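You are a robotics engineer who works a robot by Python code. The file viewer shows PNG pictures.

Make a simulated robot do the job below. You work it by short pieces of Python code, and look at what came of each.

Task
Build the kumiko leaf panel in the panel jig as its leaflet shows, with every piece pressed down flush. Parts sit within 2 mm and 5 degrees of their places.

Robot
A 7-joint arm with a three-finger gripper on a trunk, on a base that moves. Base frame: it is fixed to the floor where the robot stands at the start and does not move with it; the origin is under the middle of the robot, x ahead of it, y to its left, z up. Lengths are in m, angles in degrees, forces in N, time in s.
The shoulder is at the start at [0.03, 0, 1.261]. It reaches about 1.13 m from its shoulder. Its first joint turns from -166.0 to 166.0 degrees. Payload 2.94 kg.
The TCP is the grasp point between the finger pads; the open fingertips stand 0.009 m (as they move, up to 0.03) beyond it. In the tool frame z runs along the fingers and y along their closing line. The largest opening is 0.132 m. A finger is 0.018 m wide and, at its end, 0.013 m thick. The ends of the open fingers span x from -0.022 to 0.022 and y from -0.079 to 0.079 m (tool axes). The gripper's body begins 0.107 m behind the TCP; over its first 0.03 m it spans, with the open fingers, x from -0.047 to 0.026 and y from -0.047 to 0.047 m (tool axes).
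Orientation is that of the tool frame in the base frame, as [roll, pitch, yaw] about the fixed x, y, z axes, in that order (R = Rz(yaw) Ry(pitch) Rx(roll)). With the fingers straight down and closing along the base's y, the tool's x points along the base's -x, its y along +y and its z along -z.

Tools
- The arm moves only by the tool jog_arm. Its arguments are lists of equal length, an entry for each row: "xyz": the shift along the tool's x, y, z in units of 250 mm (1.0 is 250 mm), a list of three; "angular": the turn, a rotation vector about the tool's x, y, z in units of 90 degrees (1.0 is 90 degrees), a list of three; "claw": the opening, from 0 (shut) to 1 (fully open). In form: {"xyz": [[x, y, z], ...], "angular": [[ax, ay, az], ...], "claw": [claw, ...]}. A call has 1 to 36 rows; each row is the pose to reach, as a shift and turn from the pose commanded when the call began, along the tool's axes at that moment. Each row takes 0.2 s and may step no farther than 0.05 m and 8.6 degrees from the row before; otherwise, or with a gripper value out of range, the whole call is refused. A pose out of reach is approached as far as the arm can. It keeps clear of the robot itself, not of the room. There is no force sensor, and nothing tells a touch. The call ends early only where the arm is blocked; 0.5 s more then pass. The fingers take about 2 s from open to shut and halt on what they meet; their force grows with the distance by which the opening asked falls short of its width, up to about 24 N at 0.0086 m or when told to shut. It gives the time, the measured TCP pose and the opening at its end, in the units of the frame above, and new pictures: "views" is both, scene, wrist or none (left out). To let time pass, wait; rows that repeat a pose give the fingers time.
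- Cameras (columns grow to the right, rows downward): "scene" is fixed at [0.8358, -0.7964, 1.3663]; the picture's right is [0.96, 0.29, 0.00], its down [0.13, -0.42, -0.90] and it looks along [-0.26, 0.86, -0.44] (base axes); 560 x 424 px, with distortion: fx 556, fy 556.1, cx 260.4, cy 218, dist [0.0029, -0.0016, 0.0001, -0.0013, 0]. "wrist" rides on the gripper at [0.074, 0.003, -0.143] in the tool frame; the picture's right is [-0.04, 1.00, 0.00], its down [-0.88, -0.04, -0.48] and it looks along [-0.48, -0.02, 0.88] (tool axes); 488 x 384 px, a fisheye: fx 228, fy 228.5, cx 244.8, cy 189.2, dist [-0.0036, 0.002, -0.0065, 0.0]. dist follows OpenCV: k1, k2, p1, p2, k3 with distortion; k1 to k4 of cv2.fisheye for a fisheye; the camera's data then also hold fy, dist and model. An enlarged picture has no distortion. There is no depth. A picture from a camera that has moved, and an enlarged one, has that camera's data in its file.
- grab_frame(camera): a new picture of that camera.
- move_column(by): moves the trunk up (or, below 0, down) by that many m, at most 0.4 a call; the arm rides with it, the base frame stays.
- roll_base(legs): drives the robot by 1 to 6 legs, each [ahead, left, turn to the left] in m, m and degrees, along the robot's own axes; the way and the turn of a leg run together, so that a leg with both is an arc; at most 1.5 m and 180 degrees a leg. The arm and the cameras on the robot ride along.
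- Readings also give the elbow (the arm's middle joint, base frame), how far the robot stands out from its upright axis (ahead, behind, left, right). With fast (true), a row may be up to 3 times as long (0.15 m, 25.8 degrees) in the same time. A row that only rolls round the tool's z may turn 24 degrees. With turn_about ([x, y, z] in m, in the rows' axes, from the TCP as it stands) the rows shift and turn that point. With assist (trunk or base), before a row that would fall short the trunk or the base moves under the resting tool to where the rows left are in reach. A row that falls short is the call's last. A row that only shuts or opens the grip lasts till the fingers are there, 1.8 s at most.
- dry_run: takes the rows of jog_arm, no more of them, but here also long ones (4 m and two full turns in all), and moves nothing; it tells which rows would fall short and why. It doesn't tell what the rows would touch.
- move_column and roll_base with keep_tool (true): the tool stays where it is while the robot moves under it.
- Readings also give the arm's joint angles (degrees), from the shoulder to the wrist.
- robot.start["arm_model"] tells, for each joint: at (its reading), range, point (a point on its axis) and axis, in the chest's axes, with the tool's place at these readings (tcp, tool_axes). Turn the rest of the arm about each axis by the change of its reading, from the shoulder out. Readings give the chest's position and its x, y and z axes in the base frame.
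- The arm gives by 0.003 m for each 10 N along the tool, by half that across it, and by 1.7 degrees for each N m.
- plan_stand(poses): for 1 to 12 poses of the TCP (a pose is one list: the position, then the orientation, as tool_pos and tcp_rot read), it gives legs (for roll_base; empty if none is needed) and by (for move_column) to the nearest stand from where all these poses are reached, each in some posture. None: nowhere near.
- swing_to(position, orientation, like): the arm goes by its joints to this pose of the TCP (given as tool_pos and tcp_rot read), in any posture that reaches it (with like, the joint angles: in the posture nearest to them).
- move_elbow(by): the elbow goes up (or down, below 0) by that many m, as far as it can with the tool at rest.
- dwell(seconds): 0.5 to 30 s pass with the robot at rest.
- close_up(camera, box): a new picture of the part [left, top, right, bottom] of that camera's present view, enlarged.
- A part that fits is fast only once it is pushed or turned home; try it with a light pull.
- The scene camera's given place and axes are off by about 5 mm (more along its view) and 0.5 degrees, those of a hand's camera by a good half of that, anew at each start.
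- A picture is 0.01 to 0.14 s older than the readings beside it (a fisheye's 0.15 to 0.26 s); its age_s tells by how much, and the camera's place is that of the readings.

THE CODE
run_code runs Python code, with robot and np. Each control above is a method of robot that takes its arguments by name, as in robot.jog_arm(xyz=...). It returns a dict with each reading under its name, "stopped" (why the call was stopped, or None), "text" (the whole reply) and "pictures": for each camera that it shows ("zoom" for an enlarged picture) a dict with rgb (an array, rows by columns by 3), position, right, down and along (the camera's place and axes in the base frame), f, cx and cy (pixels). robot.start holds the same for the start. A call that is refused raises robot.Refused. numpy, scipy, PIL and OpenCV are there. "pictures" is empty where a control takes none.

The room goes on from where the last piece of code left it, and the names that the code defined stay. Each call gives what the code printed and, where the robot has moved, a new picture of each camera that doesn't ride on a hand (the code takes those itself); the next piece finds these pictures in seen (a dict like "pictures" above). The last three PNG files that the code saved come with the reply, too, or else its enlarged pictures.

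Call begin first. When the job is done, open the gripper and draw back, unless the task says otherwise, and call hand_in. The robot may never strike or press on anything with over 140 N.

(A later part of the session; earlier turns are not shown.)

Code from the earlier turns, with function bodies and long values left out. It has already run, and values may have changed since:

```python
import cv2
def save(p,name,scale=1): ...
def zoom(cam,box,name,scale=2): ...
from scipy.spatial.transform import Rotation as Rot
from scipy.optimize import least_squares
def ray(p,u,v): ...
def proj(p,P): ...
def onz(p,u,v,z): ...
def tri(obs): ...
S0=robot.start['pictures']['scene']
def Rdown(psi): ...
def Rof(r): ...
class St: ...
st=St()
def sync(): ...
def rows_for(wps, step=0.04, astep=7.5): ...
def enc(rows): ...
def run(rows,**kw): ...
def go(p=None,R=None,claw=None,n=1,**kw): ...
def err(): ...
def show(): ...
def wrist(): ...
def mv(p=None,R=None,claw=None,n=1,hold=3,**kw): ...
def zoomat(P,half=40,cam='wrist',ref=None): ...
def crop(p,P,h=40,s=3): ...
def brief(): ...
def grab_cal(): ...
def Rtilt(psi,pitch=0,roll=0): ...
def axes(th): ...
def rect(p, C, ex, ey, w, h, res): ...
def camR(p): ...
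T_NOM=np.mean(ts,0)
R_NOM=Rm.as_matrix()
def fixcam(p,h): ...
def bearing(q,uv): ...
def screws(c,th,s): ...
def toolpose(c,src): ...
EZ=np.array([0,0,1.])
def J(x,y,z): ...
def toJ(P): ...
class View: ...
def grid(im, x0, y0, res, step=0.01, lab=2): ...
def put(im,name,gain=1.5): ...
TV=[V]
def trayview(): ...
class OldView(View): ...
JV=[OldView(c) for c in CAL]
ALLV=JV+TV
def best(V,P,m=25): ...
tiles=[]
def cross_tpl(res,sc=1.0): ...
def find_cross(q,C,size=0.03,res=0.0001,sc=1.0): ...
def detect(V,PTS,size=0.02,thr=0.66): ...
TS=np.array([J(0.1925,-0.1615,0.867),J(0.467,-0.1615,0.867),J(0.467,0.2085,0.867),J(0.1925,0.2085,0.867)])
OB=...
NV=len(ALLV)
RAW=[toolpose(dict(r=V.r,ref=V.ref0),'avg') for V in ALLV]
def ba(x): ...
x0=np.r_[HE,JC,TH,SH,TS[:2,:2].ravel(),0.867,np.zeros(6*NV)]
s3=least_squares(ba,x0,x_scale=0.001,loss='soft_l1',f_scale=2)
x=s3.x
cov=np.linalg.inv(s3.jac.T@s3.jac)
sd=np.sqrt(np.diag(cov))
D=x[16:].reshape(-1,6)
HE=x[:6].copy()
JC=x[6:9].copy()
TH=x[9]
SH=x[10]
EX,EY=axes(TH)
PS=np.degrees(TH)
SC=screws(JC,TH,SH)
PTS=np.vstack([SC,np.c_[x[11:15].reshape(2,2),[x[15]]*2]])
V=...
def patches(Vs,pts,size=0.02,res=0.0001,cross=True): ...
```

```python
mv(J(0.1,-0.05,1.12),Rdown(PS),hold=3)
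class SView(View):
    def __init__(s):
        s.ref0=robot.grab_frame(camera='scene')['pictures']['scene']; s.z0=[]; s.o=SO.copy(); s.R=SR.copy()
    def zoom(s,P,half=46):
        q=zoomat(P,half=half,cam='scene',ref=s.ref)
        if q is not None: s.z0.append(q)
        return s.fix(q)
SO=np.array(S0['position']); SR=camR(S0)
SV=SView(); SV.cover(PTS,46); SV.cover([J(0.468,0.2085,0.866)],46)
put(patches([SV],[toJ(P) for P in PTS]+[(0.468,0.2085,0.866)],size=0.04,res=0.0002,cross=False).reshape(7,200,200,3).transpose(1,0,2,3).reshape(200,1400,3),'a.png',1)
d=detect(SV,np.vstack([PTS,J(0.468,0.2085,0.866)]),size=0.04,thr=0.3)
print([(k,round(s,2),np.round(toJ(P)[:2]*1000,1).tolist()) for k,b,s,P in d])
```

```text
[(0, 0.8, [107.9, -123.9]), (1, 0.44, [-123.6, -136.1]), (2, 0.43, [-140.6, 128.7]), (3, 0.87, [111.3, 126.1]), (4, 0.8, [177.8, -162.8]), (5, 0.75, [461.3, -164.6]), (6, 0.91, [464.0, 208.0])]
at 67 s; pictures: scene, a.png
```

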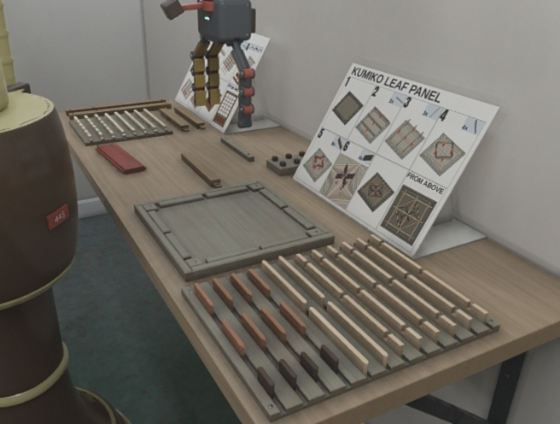

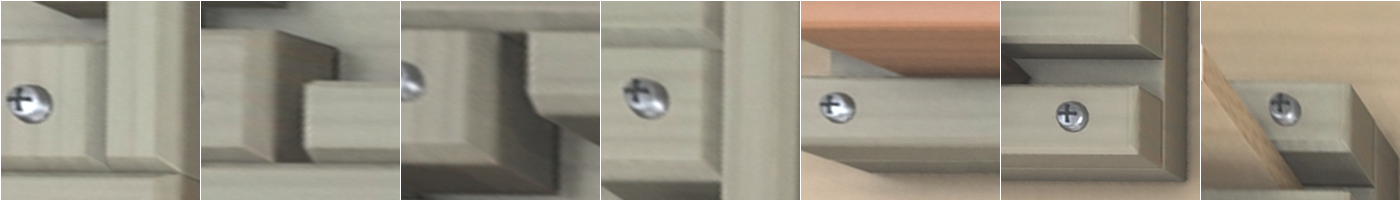

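```python
def pnp(V,obs,PT,sp=0.01,sa=0.6,si=0.0001):
    o0,R0=V.o.copy(),V.R.copy()
    def f(x):
        R=Rot.from_rotvec(x[3:]).as_matrix()@R0; o=o0+x[:3]; out=[]
        for k,b,s,P in obs:
            d=R@b; out.append(((PT[k]-o)-d*(d@(PT[k]-o)))/si)
        return np.r_[np.concatenate(out),x[:3]/sp,x[3:]/np.radians(sa)]
    s=least_squares(f,np.zeros(6),x_scale=0.001); V.o=o0+s.x[:3]; V.R=Rot.from_rotvec(s.x[3:]).as_matrix()@R0
    return s
s=pnp(SV,[o for o in d if o[0] in (0,3,4,5)],PTS); print(s.x[:3]*1000,np.degrees(s.x[3:]),s.fun.round(1))
SV.z0=[]; SV.cover(PTS,46); SV.cover([J(0.468,0.2085,0.866)],46)
d=detect(SV,np.vstack([PTS,J(0.468,0.2085,0.866)]),size=0.012,thr=0.3)
print([(k,round(s,2),np.round(toJ(P)[:2]*1000,1).tolist()) for k,b,s,P in d])
s=pnp(SV,[o for o in d if o[0]<6 and o[2]>0.55],PTS); print(s.x[:3]*1000,np.degrees(s.x[3:]),s.fun.round(1))
SO,SR=SV.o.copy(),SV.R.copy(); print(SO-S0['position'],toJ(SO))
SV.cover([J(0.47,y,0.865) for y in (-0.1,-0.04,0.02,0.08,0.14)]+[J(0.15,y,0.865) for y in (-0.13,-0.06,0.0,0.06,0.13)],46)
a=grid(SV.rect(J(0.4775,0.02,0.862),EY,EZ,0.12,0.05,0.0001),0.02,0.862,0.0001,0.002,5)
b=grid(SV.rect(J(0.4645,0.06,0.868),EY,EZ,0.12,0.05,0.0001),0.06,0.868,0.0001,0.002,5)
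put(np.vstack([a,b]),'a.png')
put(grid(JV[0].rect(J(0.125,-0.125,0.872),EX,EY,0.07,0.07,0.00008),0.125,-0.125,0.00008,0.002,5),'b.png')
```

```text
[-2.7828  2.5611  0.1334] [-0.2118 -0.9177 -0.0294] [-0.2 -0.1 -0.   0.1  0.   0.   0.1  0.  -0.1 -0.   0.   0.1 -0.3  0.3  0.  -0.4 -1.5 -0. ]
[(0, 0.81, [124.1, -124.1]), (1, 0.8, [-123.9, -124.1]), (2, 0.83, [-123.9, 124.2]), (3, 0.88, [124.2, 124.1]), (4, 0.79, [192.0, -162.0]), (5, 0.76, [467.8, -162.0]), (6, 0.92, [467.8, 212.1])]
[ 0.2081 -0.0656 -0.2312] [0.0128 0.0135 0.0099] [ 0.  -0.2 -0.3 -0.1  0.1  0.2 -0.3 -0.1  0.1  0.5  0.1 -0.   0.1 -0.1 -0.2 -0.3  0.2  0.3  0.  -0.  -0.   0.   0.   0. ]
[-0.0026  0.0025 -0.0001] [ 0.8998 -0.4112  1.3662]
at 67 s; pictures: a.png, b.png
```

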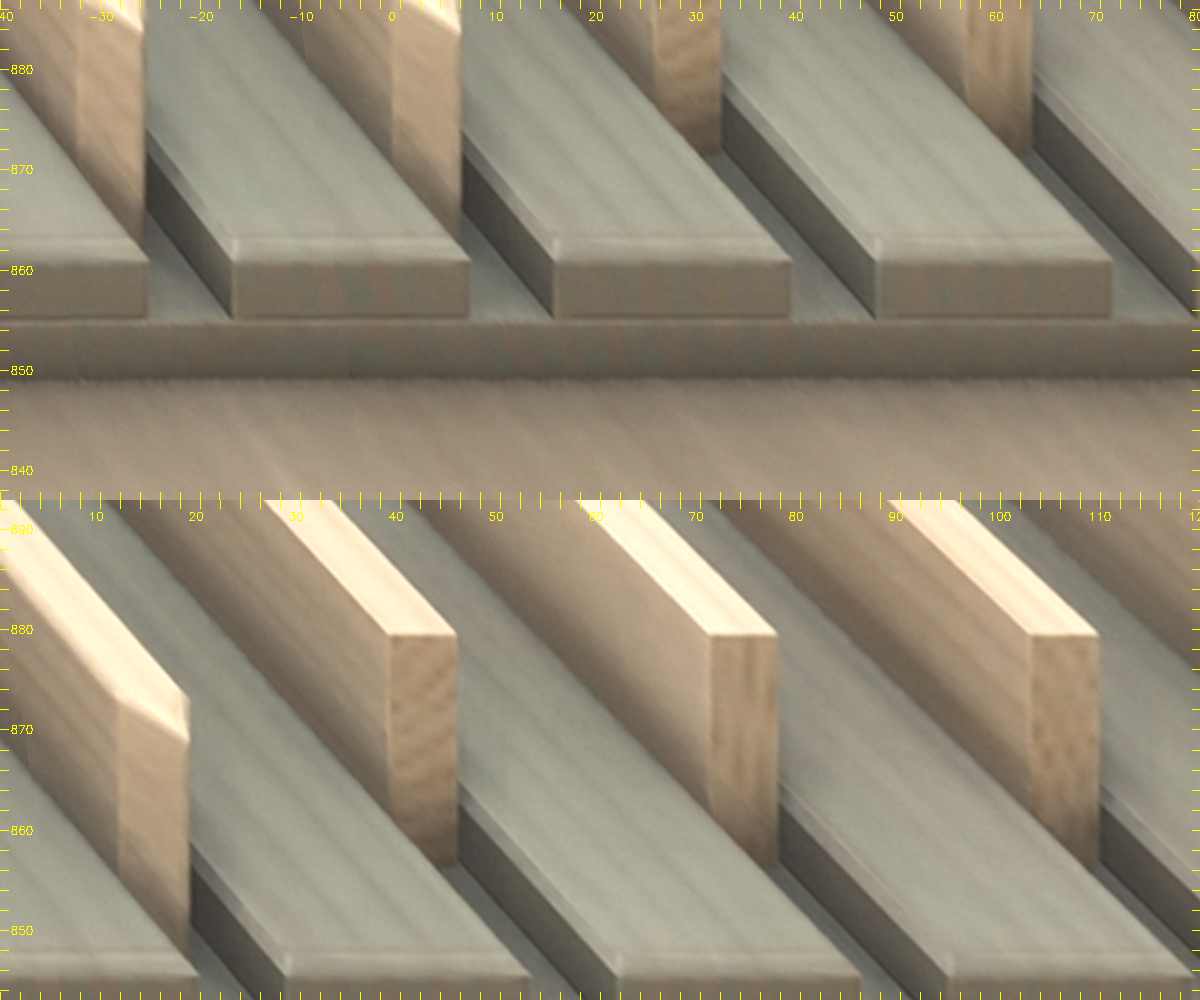

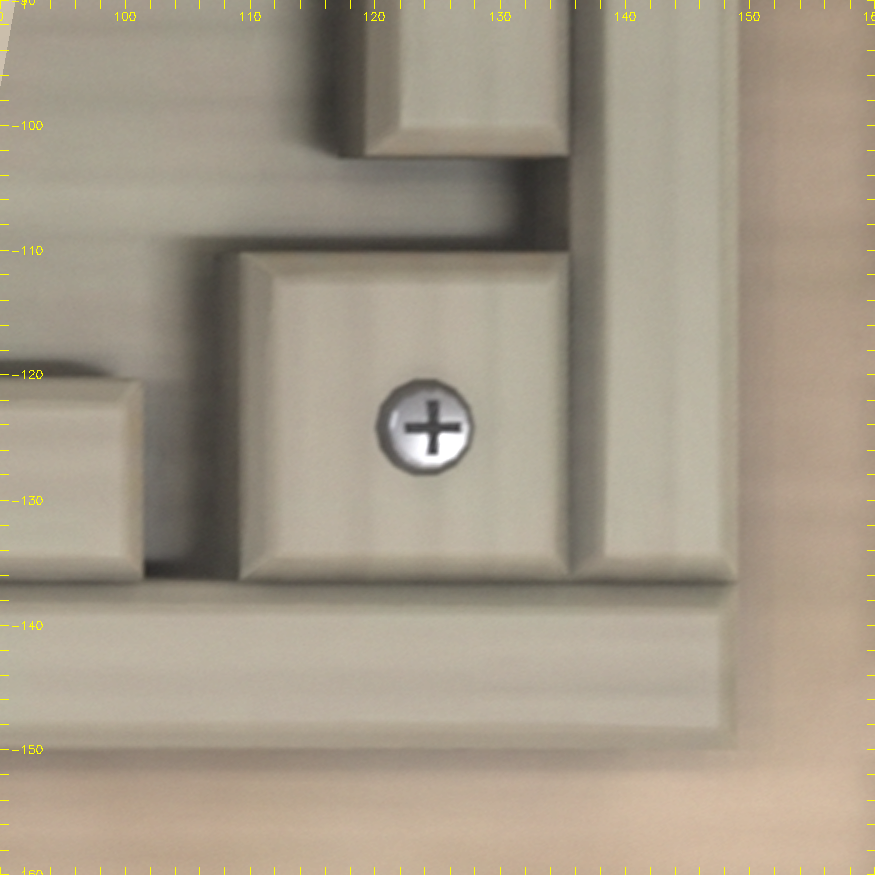

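```python
SV.cover([J(-0.12,y,0.868) for y in (-0.11,0.0,0.11)]+[J(x_,0.12,0.868) for x_ in (-0.11,0.0,0.11)],46)
a=grid(SV.rect(J(0.150,-0.11,0.865),EY,EZ,0.12,0.035,0.0001),-0.11,0.865,0.0001,0.002,5)
b=grid(SV.rect(J(-0.121,0.0,0.868),EY,EZ,0.12,0.03,0.0001),0.0,0.868,0.0001,0.002,5)
c=grid(SV.rect(J(0.08,0.121,0.868),EX,EZ,0.12,0.03,0.0001),0.08,0.868,0.0001,0.002,5)
put(np.vstack([a,b,c]),'a.png')
put(patches([JV[i] for i in (0,1,3,4,8,10)],[(0.118,-0.105,0.869),(0.105,-0.118,0.869),(-0.118,0.105,0.869),(0.105,0.118,0.869)],size=0.02),'b.png',1)
put(np.vstack([grid(TV[3].rect(J(0.25,0.04,0.8808),EX,EY,0.13,0.03,0.0001),0.25,0.04,0.0001,0.002,5),grid(TV[3].rect(J(0.35,0.04,0.8808),EX,EY,0.13,0.03,0.0001),0.35,0.04,0.0001,0.002,5),grid(TV[1].rect(J(0.42,0.04,0.8808),EX,EY,0.13,0.03,0.0001),0.42,0.04,0.0001,0.002,5)]),'c.png',1.2)
```

```text
at 67 s; pictures: a.png, b.png, c.png
```

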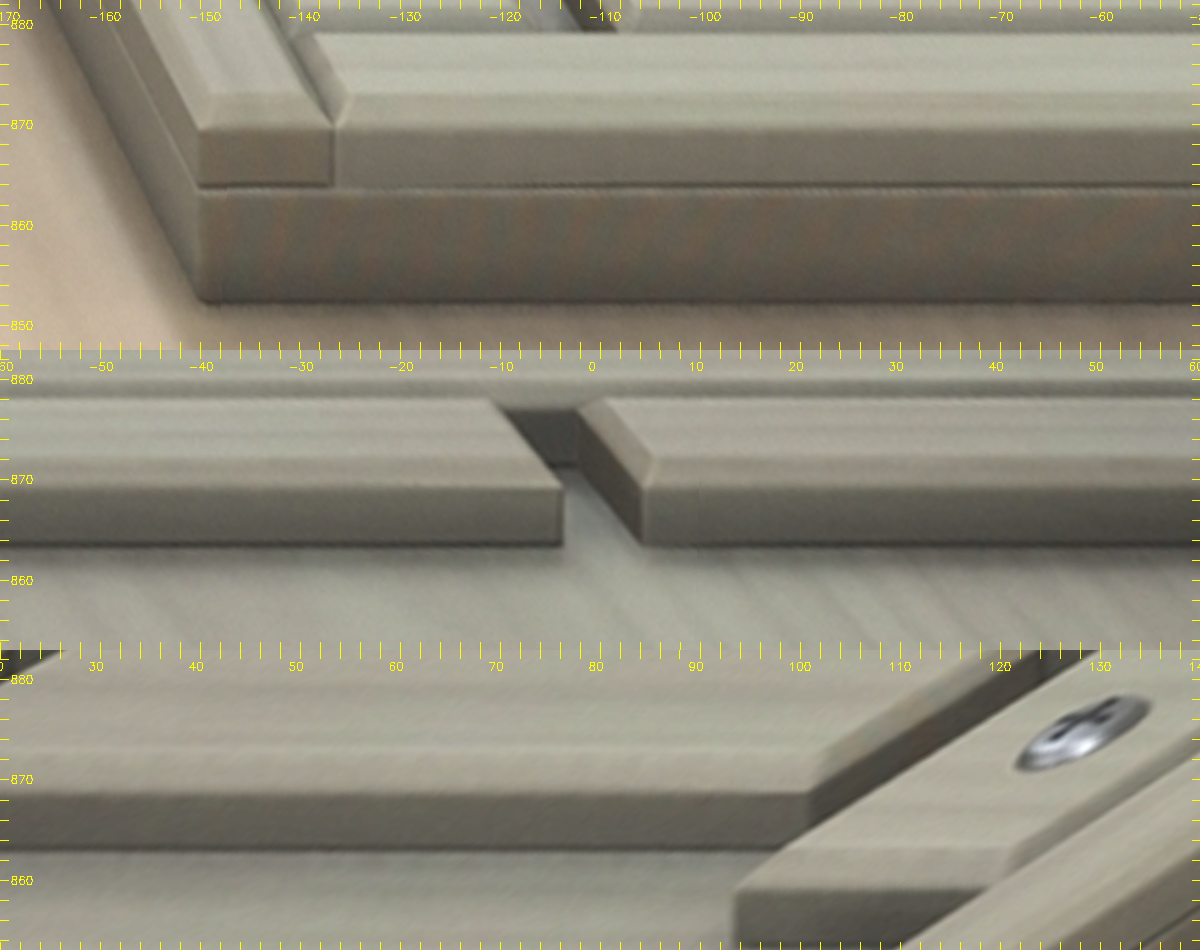

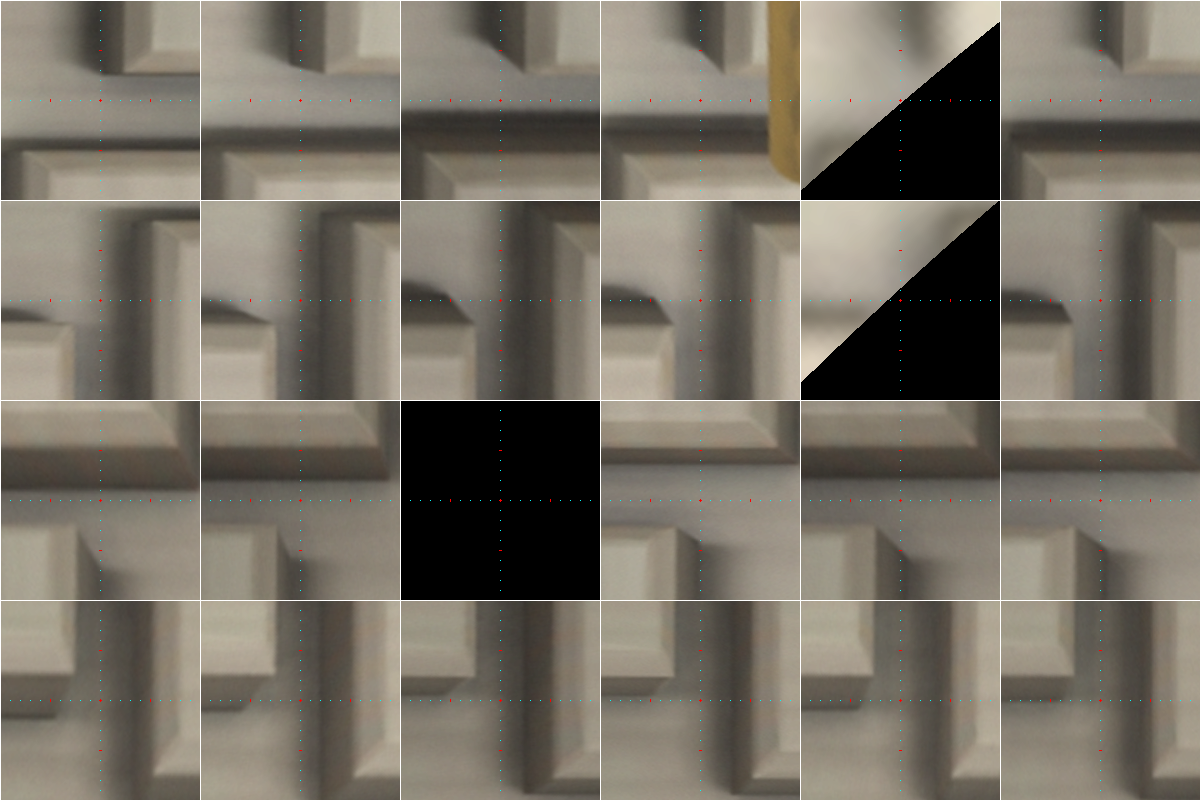

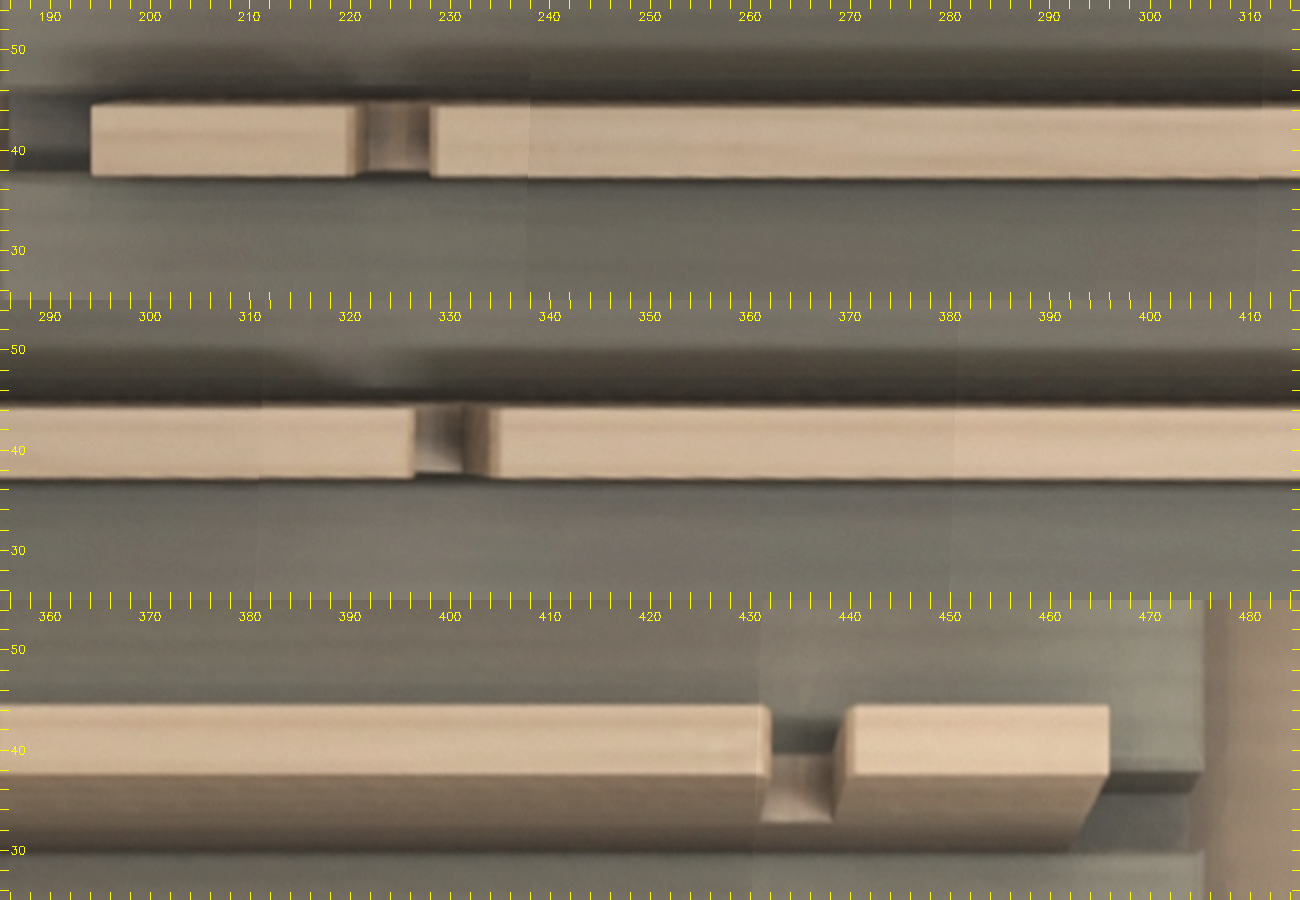

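```python
q=SV.zoom(J(0.43,-0.10,0.87),46); put(cv2.resize(q['rgb'],None,fx=2,fy=2,interpolation=cv2.INTER_CUBIC),'a.png',2.0)
SV.zoom(J(0.43,-0.15,0.87),46); SV.zoom(J(0.34,-0.15,0.87),46)
a=grid(SV.rect(J(0.39,-0.1533,0.870),EX,EZ,0.19,0.04,0.00015),0.39,0.870,0.00015,0.002,5)
b=grid(TV[2].rect(J(0.39,-0.058,0.870),EX,EZ,0.19,0.04,0.00015),0.39,0.870,0.00015,0.002,5)
c=grid(TV[4].rect(J(0.39,-0.0863,0.8806),EX,EY,0.19,0.03,0.00015),0.39,-0.0863,0.00015,0.002,5)
d_=grid(TV[1].rect(J(0.39,-0.0863,0.8806),EX,EY,0.19,0.03,0.00015),0.39,-0.0863,0.00015,0.002,5)
put(np.vstack([a,b,c,d_]),'b.png',2.0)
zl=robot.close_up(camera='scene',box=[325,150,375,200])['pictures']['zoom']; save(zl,'c.png',2)
```

```text
at 67 s; pictures: a.png, b.png, c.png
```

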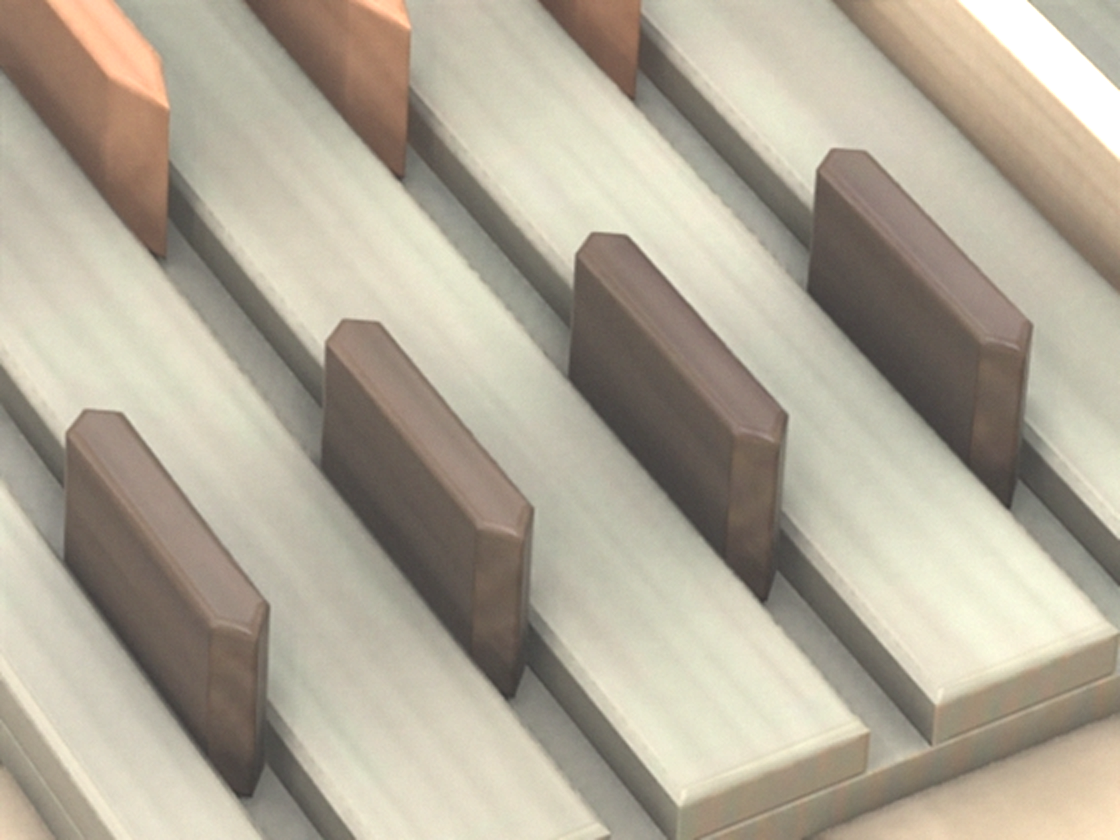

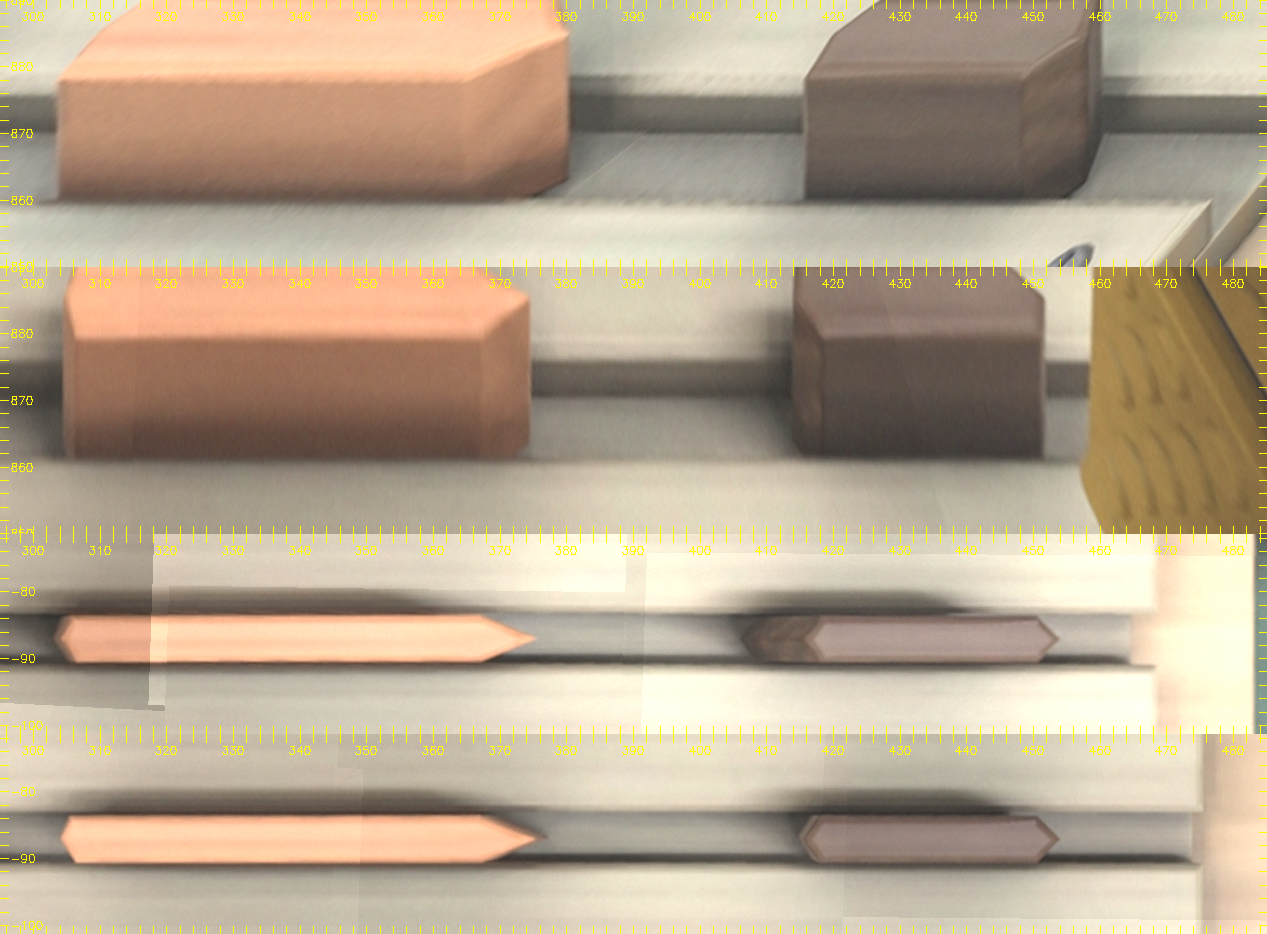

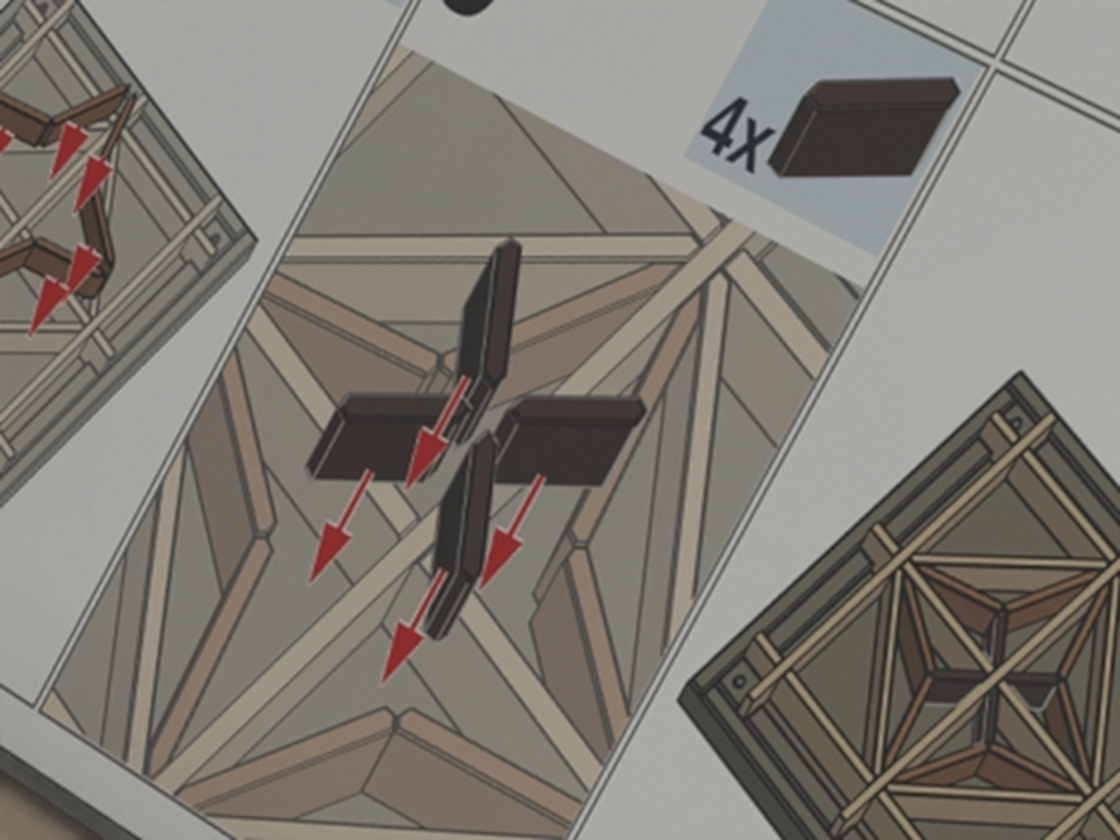

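```python
def locate(V,ks=(0,1,2,3,4,5),half=28,verbose=False):
    for k in ks:
        if best(V,PTS[k],40) is None or best(V,PTS[k],40)['f']<900: V.zoom(PTS[k],half)
    d=[o for o in detect(V,PTS,size=0.012) if o[0] in ks]
    V.obs=d
    if not d: print('no screws'); V.ok=0; return V
    p0,R0=V.tp.copy(),V.tR.copy(); Rh=R_NOM@Rot.from_rotvec(HE[3:]).as_matrix()
    def f(x):
        R=Rot.from_rotvec(x[3:]).as_matrix()@R0; o=p0+x[:3]+R@(T_NOM+HE[:3]); out=[]
        for k,b,s,P in d:
            dd=R@Rh@b; out.append(((PTS[k]-o)-dd*(dd@(PTS[k]-o)))/0.00006)
        return np.r_[np.concatenate(out),x[:3]/0.0007,x[3:]/np.radians(0.06)]
    s=least_squares(f,np.zeros(6),x_scale=0.001,loss='soft_l1',f_scale=2)
    V.tp=p0+s.x[:3]; V.tR=Rot.from_rotvec(s.x[3:]).as_matrix()@R0; V.setcam(); V.ok=len(d)
    V.res=np.abs(s.fun[:3*len(d)]).max()*0.06
    if verbose: print('screws',[o[0] for o in d],'corr',np.round(s.x[:3]*1000,2),np.round(np.degrees(s.x[3:]),2),'maxres',round(V.res,2))
    return V
mv(J(0.2,-0.07,1.0),Rdown(PS-117),hold=4)
FV=[]
for c in (0.30,0.15,0.06,0.0):
    go(claw=c); r=robot.dwell(seconds=0.5); st.last=r; show()
    V=locate(View(),verbose=True); S=SView(); S.zoom(V.tp+V.tR@np.array([0,0,0.0]),46); S.zoom(V.tp+V.tR@np.array([0,0,-0.05]),70)
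    V.zoom(V.tp+V.tR@np.array([0,0,0.02]),40)
    FV.append((c,r['gripper_width'],V,S))
put(np.hstack([grid(S.rect(V.tp+V.tR@np.array([0,0,-0.02]),-V.tR[:,1],-V.tR[:,2],0.09,0.13,0.00025),0,0.02,0.00025,0.005,2) for c,w,V,S in FV]),'a.png')
put(np.hstack([V.z0[-1]['rgb'] for c,w,V,S in FV[:2]]),'b.png');put(np.hstack([V.z0[-1]['rgb'] for c,w,V,S in FV[2:]]),'c.png')
```

```text
t 73.7 pos [0.5853, -0.0566, 1.0002] rot [-180.0, 0.1, 107.8] w 0.0395 err mm [-0.55 -0.91  0.2 ] deg [-0.1  -0.03  0.28] J [5.9, 19.1, 33.4, 91.7, -0.1, 35.4, 66.4]
screws [0, 3, 4, 5] corr [ 0.46 -0.09 -0.09] [ 0.08  0.   -0.  ] maxres 0.04
t 75.2 pos [0.5855, -0.0564, 1.0006] rot [-180.0, 0.1, 107.8] w 0.0194 err mm [-0.35 -0.71  0.6 ] deg [-0.1  -0.03  0.28] J [5.8, 19.1, 33.4, 91.6, -0.1, 35.6, 66.5]
screws [0, 3, 4, 5] corr [ 0.37 -0.15 -0.14] [0.07 0.01 0.01] maxres 0.04
t 76.6 pos [0.585, -0.0564, 1.0002] rot [-179.9, 0.1, 107.8] w 0.0075 err mm [-0.85 -0.71  0.2 ] deg [-0.13  0.06  0.28] J [5.8, 19.1, 33.4, 91.6, -0.2, 35.6, 66.6]
screws [0, 3, 4, 5] corr [ 0.41 -0.    0.47] [ 0.06 -0.02 -0.02] maxres 0.05
t 77.8 pos [0.5852, -0.0562, 1.0006] rot [-179.8, 0.1, 107.8] w 0.0001 err mm [-0.65 -0.51  0.6 ] deg [-0.16  0.16  0.28] J [5.8, 19.2, 33.3, 91.6, -0.2, 35.7, 66.6]
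screws [0, 3, 4] corr [0.46 0.1  0.52] [ 0.04 -0.02 -0.02] maxres 0.04
at 78 s; pictures: scene, a.png, b.png, c.png
```

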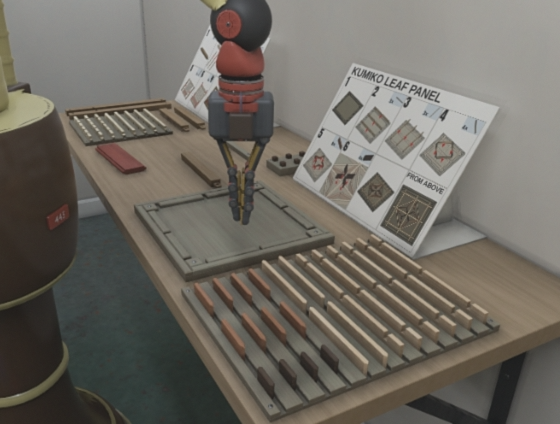

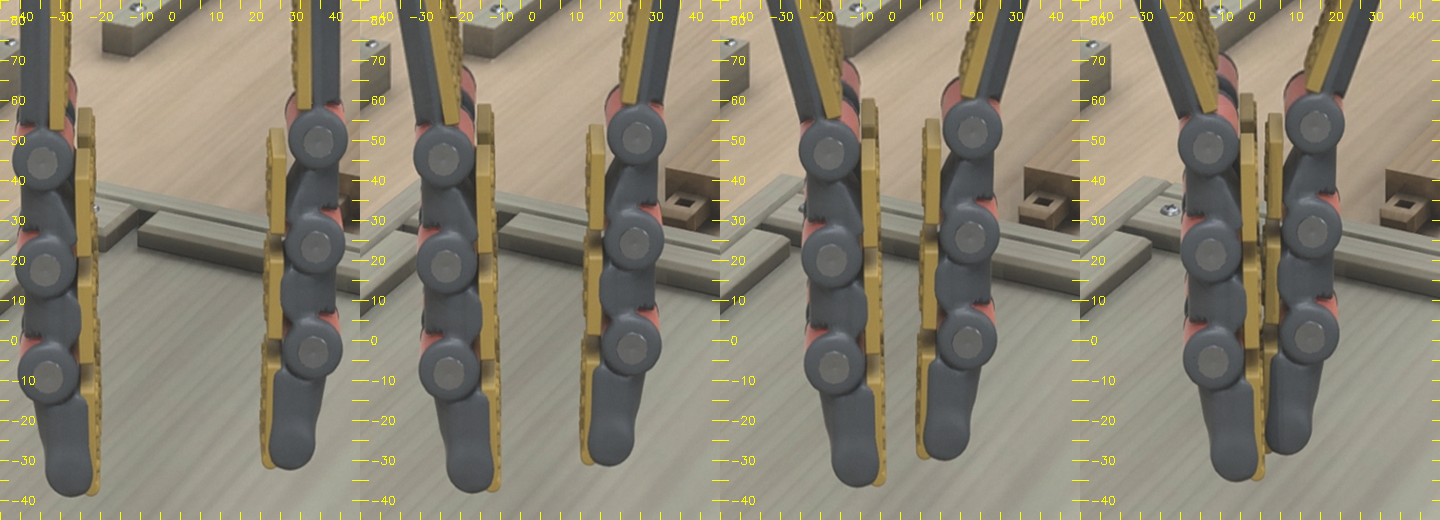

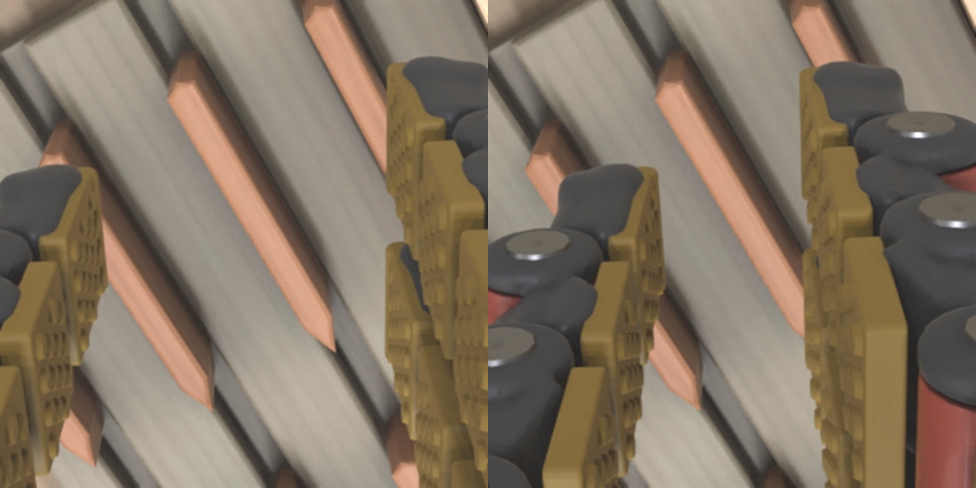

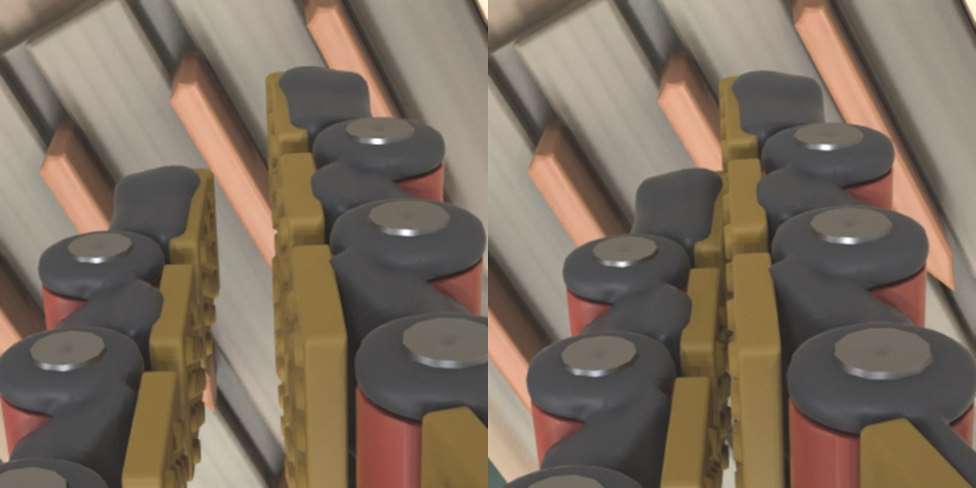

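```python
PTS=np.vstack([PTS[:6],J(0.4678,0.2121,0.86602),J(0.192,0.2121,0.86602)])
def RJ(a,pitch=0,roll=0): return Rtilt(PS+a,pitch,roll)
def look(ks=(0,1,2,3),verbose=False): return locate(View(),ks,half=24,verbose=verbose)
def rv(Ra,Rb): return np.degrees(Rot.from_matrix(Ra@Rb.T).as_rotvec())
def dJ(v): return np.array([v@EX,v@EY,v[2]])
def nudge(dp,dr=(0,0,0),hold=4,n=1):
    return mv(st.p+dp,Rot.from_rotvec(np.radians(dr)).as_matrix()@st.R,hold=hold,n=n)
mv(J(0,0,0.96),RJ(-90),claw=0.0,hold=3)
tp=J(0,0,0.905); mv(tp,RJ(-90),hold=4)
for i in range(6):
    V=look(); e=tp-V.tp; a=rv(RJ(-90),V.tR)
    print(i,V.ok,round(V.res,2),'err',np.round(dJ(e)*1000,2),np.round(dJ(a),2),'cmd-true',np.round(dJ(st.p-V.tp)*1000,2))
    nudge(e,a)
save(V.ref,'a.png',2)
```

```text
0 4 0.03 err [ 0.84  2.52 -0.85] [ 0.04  0.01 -0.19] cmd-true [ 0.84  2.52 -0.85]
1 4 0.07 err [-0.69  0.45 -0.07] [ 0.05  0.02 -0.2 ] cmd-true [ 0.15  2.97 -0.91]
2 4 0.07 err [-0.37 -0.16 -0.33] [0.13 0.02 0.29] cmd-true [-0.22  2.81 -1.24]
3 4 0.03 err [0.56 0.25 0.43] [-0.21  0.24 -0.19] cmd-true [ 0.34  3.06 -0.81]
4 4 0.03 err [-0.31 -0.55 -0.06] [ 0.05 -0.42  0.32] cmd-true [ 0.02  2.51 -0.86]
5 4 0.03 err [-0.07 -1.16 -0.25] [-0.05  0.23 -0.19] cmd-true [-0.04  1.35 -1.11]
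at 88 s; pictures: scene, a.png
```

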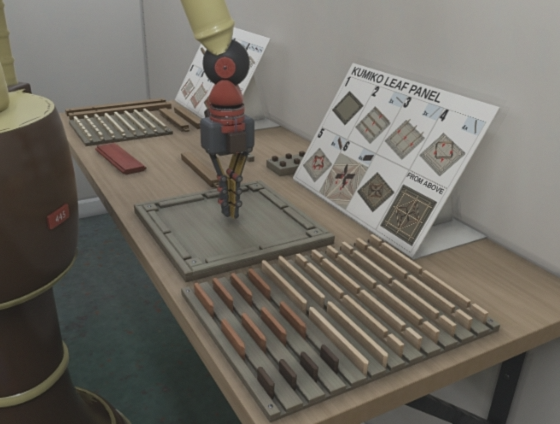

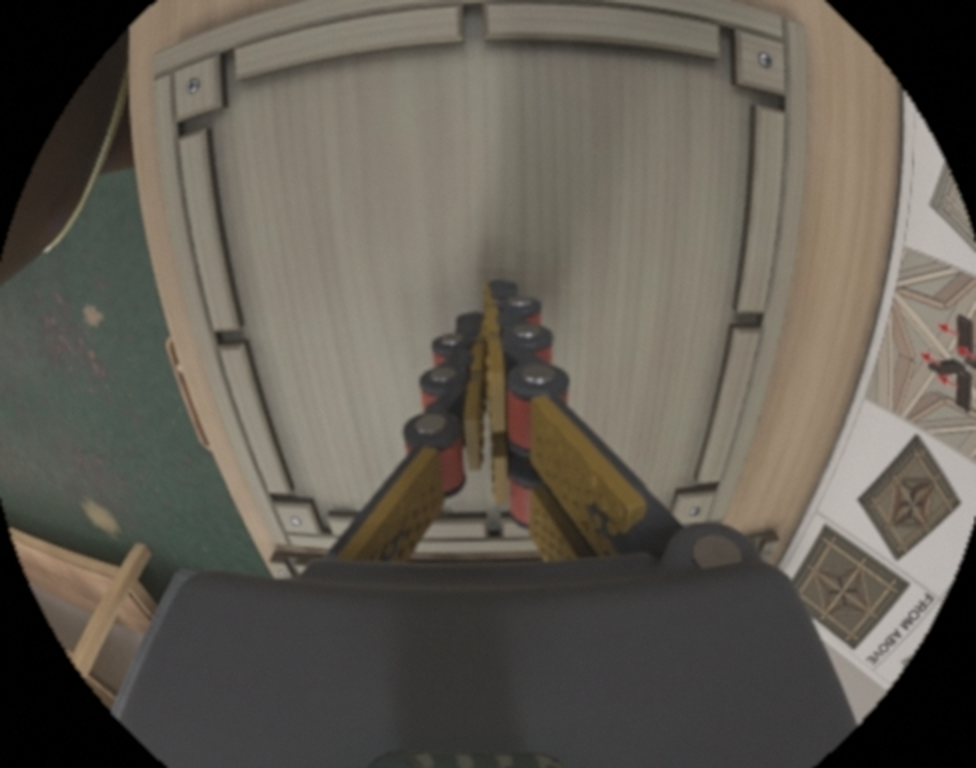

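```python
def rep(tag=''):
    V=look(); print(tag,'t',st.last['time'],'cmd',np.round((toJ(st.p)-[0,0,0.905])*1000,2),'true',np.round((toJ(V.tp)-[0,0,0.905])*1000,2),'rot',np.round(dJ(rv(V.tR,RJ(-90))),2),st.last['joint angles'],st.last['chest position']); return V
rep()
for i in range(3):
    mv(hold=4); rep('hold')
for i in range(6):
    nudge(EX*0.0003); rep('+x')
for i in range(6):
    nudge(-EX*0.0003); rep('-x')
for i in range(5):
    nudge(EY*0.0003); rep('+y')
for i in range(5):
    nudge(-EY*0.0003); rep('-y')
```

```text
t 87.7 cmd [-0.04  1.35 -1.11] true [-0.52 -0.6  -0.42] rot [ 0.06 -0.24  0.19] [-16.4, 20.0, 41.8, 97.5, -0.5, 20.2, 62.2] [0.0054, 0.0032, 1.2683]
hold t 88.8 cmd [-0.04  1.35 -1.11] true [-0.53 -0.6  -0.4 ] rot [ 0.06 -0.24  0.2 ] [-16.4, 20.0, 41.8, 97.5, -0.5, 20.2, 62.2] [0.0054, 0.0032, 1.2683]
hold t 89.9 cmd [-0.04  1.35 -1.11] true [-0.55 -0.62 -0.41] rot [ 0.06 -0.24  0.2 ] [-16.4, 20.0, 41.8, 97.5, -0.5, 20.2, 62.2] [0.0054, 0.0032, 1.2683]
hold t 91.0 cmd [-0.04  1.35 -1.11] true [-0.52 -0.62 -0.4 ] rot [ 0.06 -0.24  0.2 ] [-16.4, 20.0, 41.8, 97.5, -0.5, 20.2, 62.2] [0.0054, 0.0032, 1.2683]
+x t 92.1 cmd [ 0.26  1.35 -1.11] true [-0.53 -0.62 -0.4 ] rot [ 0.06 -0.24  0.19] [-16.4, 20.0, 41.8, 97.5, -0.5, 20.2, 62.2] [0.0054, 0.0032, 1.2683]
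+x t 93.2 cmd [ 0.56  1.35 -1.11] true [-0.05 -0.58 -0.07] rot [ 0.06 -0.24  0.2 ] [-16.3, 20.0, 41.8, 97.5, -0.5, 20.3, 62.1] [0.0054, 0.0032, 1.2683]
+x t 94.3 cmd [ 0.86  1.35 -1.11] true [-0.07 -0.6  -0.08] rot [ 0.06 -0.24  0.2 ] [-16.3, 20.0, 41.8, 97.5, -0.5, 20.3, 62.1] [0.0054, 0.0032, 1.2683]
+x t 95.4 cmd [ 1.16  1.35 -1.11] true [-0.05 -0.61 -0.08] rot [ 0.05 -0.24  0.2 ] [-16.3, 20.0, 41.8, 97.5, -0.5, 20.3, 62.1] [0.0054, 0.0032, 1.2683]
+x t 96.5 cmd [ 1.46  1.35 -1.11] true [ 0.85 -0.6  -0.41] rot [ 0.06 -0.25  0.19] [-16.2, 20.1, 41.8, 97.4, -0.5, 20.3, 62.0] [0.0054, 0.0032, 1.2683]
+x t 97.6 cmd [ 1.76  1.35 -1.11] true [ 1.33 -0.57 -0.11] rot [ 0.06 -0.25  0.2 ] [-16.2, 20.1, 41.7, 97.4, -0.5, 20.3, 62.0] [0.0054, 0.0032, 1.2683]
-x t 98.7 cmd [ 1.46  1.35 -1.11] true [ 1.34 -1.42  0.18] rot [ 0.06 -0.24  0.19] [-16.1, 20.0, 41.8, 97.5, -0.5, 20.3, 61.9] [0.0054, 0.0032, 1.2683]
-x t 99.8 cmd [ 1.16  1.35 -1.11] true [ 1.33 -1.44  0.2 ] rot [ 0.06 -0.24  0.19] [-16.1, 20.0, 41.8, 97.5, -0.5, 20.3, 61.9] [0.0054, 0.0032, 1.2683]
-x t 100.9 cmd [ 0.86  1.35 -1.11] true [ 0.46 -1.84  0.54] rot [ 0.07 -0.26  0.2 ] [-16.2, 19.9, 41.8, 97.7, -0.5, 20.2, 62.0] [0.0054, 0.0032, 1.2683]
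-x t 102.0 cmd [ 0.56  1.35 -1.11] true [ 0.45 -1.85  0.56] rot [ 0.07 -0.26  0.2 ] [-16.2, 19.9, 41.8, 97.7, -0.5, 20.2, 62.0] [0.0054, 0.0032, 1.2683]
-x t 103.1 cmd [ 0.26  1.35 -1.11] true [ 0.45 -1.85  0.57] rot [ 0.07 -0.26  0.2 ] [-16.2, 19.9, 41.8, 97.7, -0.5, 20.2, 62.0] [0.0054, 0.0032, 1.2683]
-x t 104.2 cmd [-0.04  1.35 -1.11] true [ 0.4  -1.32  0.14] rot [ 0.06 -0.26  0.2 ] [-16.2, 19.9, 41.8, 97.6, -0.5, 20.3, 62.0] [0.0054, 0.0032, 1.2683]
+y t 105.3 cmd [-0.04  1.65 -1.11] true [-0.47 -1.56 -0.51] rot [ 0.06 -0.25  0.2 ] [-16.3, 20.0, 41.9, 97.6, -0.5, 20.1, 62.1] [0.0054, 0.0032, 1.2683]
+y t 106.4 cmd [-0.04  1.95 -1.11] true [-0.82 -1.09 -0.13] rot [ 0.07 -0.25  0.2 ] [-16.4, 19.9, 41.8, 97.6, -0.5, 20.2, 62.2] [0.0054, 0.0032, 1.2683]
+y t 107.5 cmd [-0.04  2.25 -1.11] true [-0.76  0.28 -0.83] rot [ 0.05 -0.24  0.2 ] [-16.5, 20.1, 41.8, 97.4, -0.5, 20.2, 62.2] [0.0054, 0.0032, 1.2683]
+y t 108.6 cmd [-0.04  2.55 -1.11] true [-0.29  0.34 -0.49] rot [ 0.07 -0.24  0.19] [-16.4, 20.1, 41.8, 97.4, -0.5, 20.3, 62.2] [0.0054, 0.0032, 1.2683]
+y t 109.7 cmd [-0.04  2.85 -1.11] true [-0.29  0.32 -0.51] rot [ 0.07 -0.24  0.19] [-16.4, 20.1, 41.8, 97.4, -0.5, 20.3, 62.2] [0.0054, 0.0032, 1.2683]
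-y t 110.8 cmd [-0.04  2.55 -1.11] true [-0.3   0.33 -0.5 ] rot [ 0.07 -0.25  0.19] [-16.4, 20.1, 41.8, 97.4, -0.5, 20.3, 62.2] [0.0054, 0.0032, 1.2683]
-y t 111.9 cmd [-0.04  2.25 -1.11] true [-0.29  0.33 -0.49] rot [ 0.07 -0.25  0.19] [-16.4, 20.1, 41.8, 97.4, -0.5, 20.3, 62.2] [0.0054, 0.0032, 1.2683]
-y t 113.0 cmd [-0.04  1.95 -1.11] true [-0.31  0.32 -0.51] rot [ 0.07 -0.25  0.19] [-16.4, 20.1, 41.8, 97.4, -0.5, 20.3, 62.2] [0.0054, 0.0032, 1.2683]
-y t 114.1 cmd [-0.04  1.65 -1.11] true [-0.29  0.33 -0.49] rot [ 0.07 -0.25  0.19] [-16.4, 20.1, 41.8, 97.4, -0.5, 20.3, 62.2] [0.0054, 0.0032, 1.2683]
-y t 115.2 cmd [-0.04  1.35 -1.11] true [-1.22 -0.08 -0.23] rot [ 0.05 -0.25  0.2 ] [-16.5, 20.0, 41.8, 97.5, -0.5, 20.2, 62.3] [0.0054, 0.0032, 1.2683]
at 115 s; pictures: scene, 550_zoom.png, 551_zoom.png, 552_zoom.png
```

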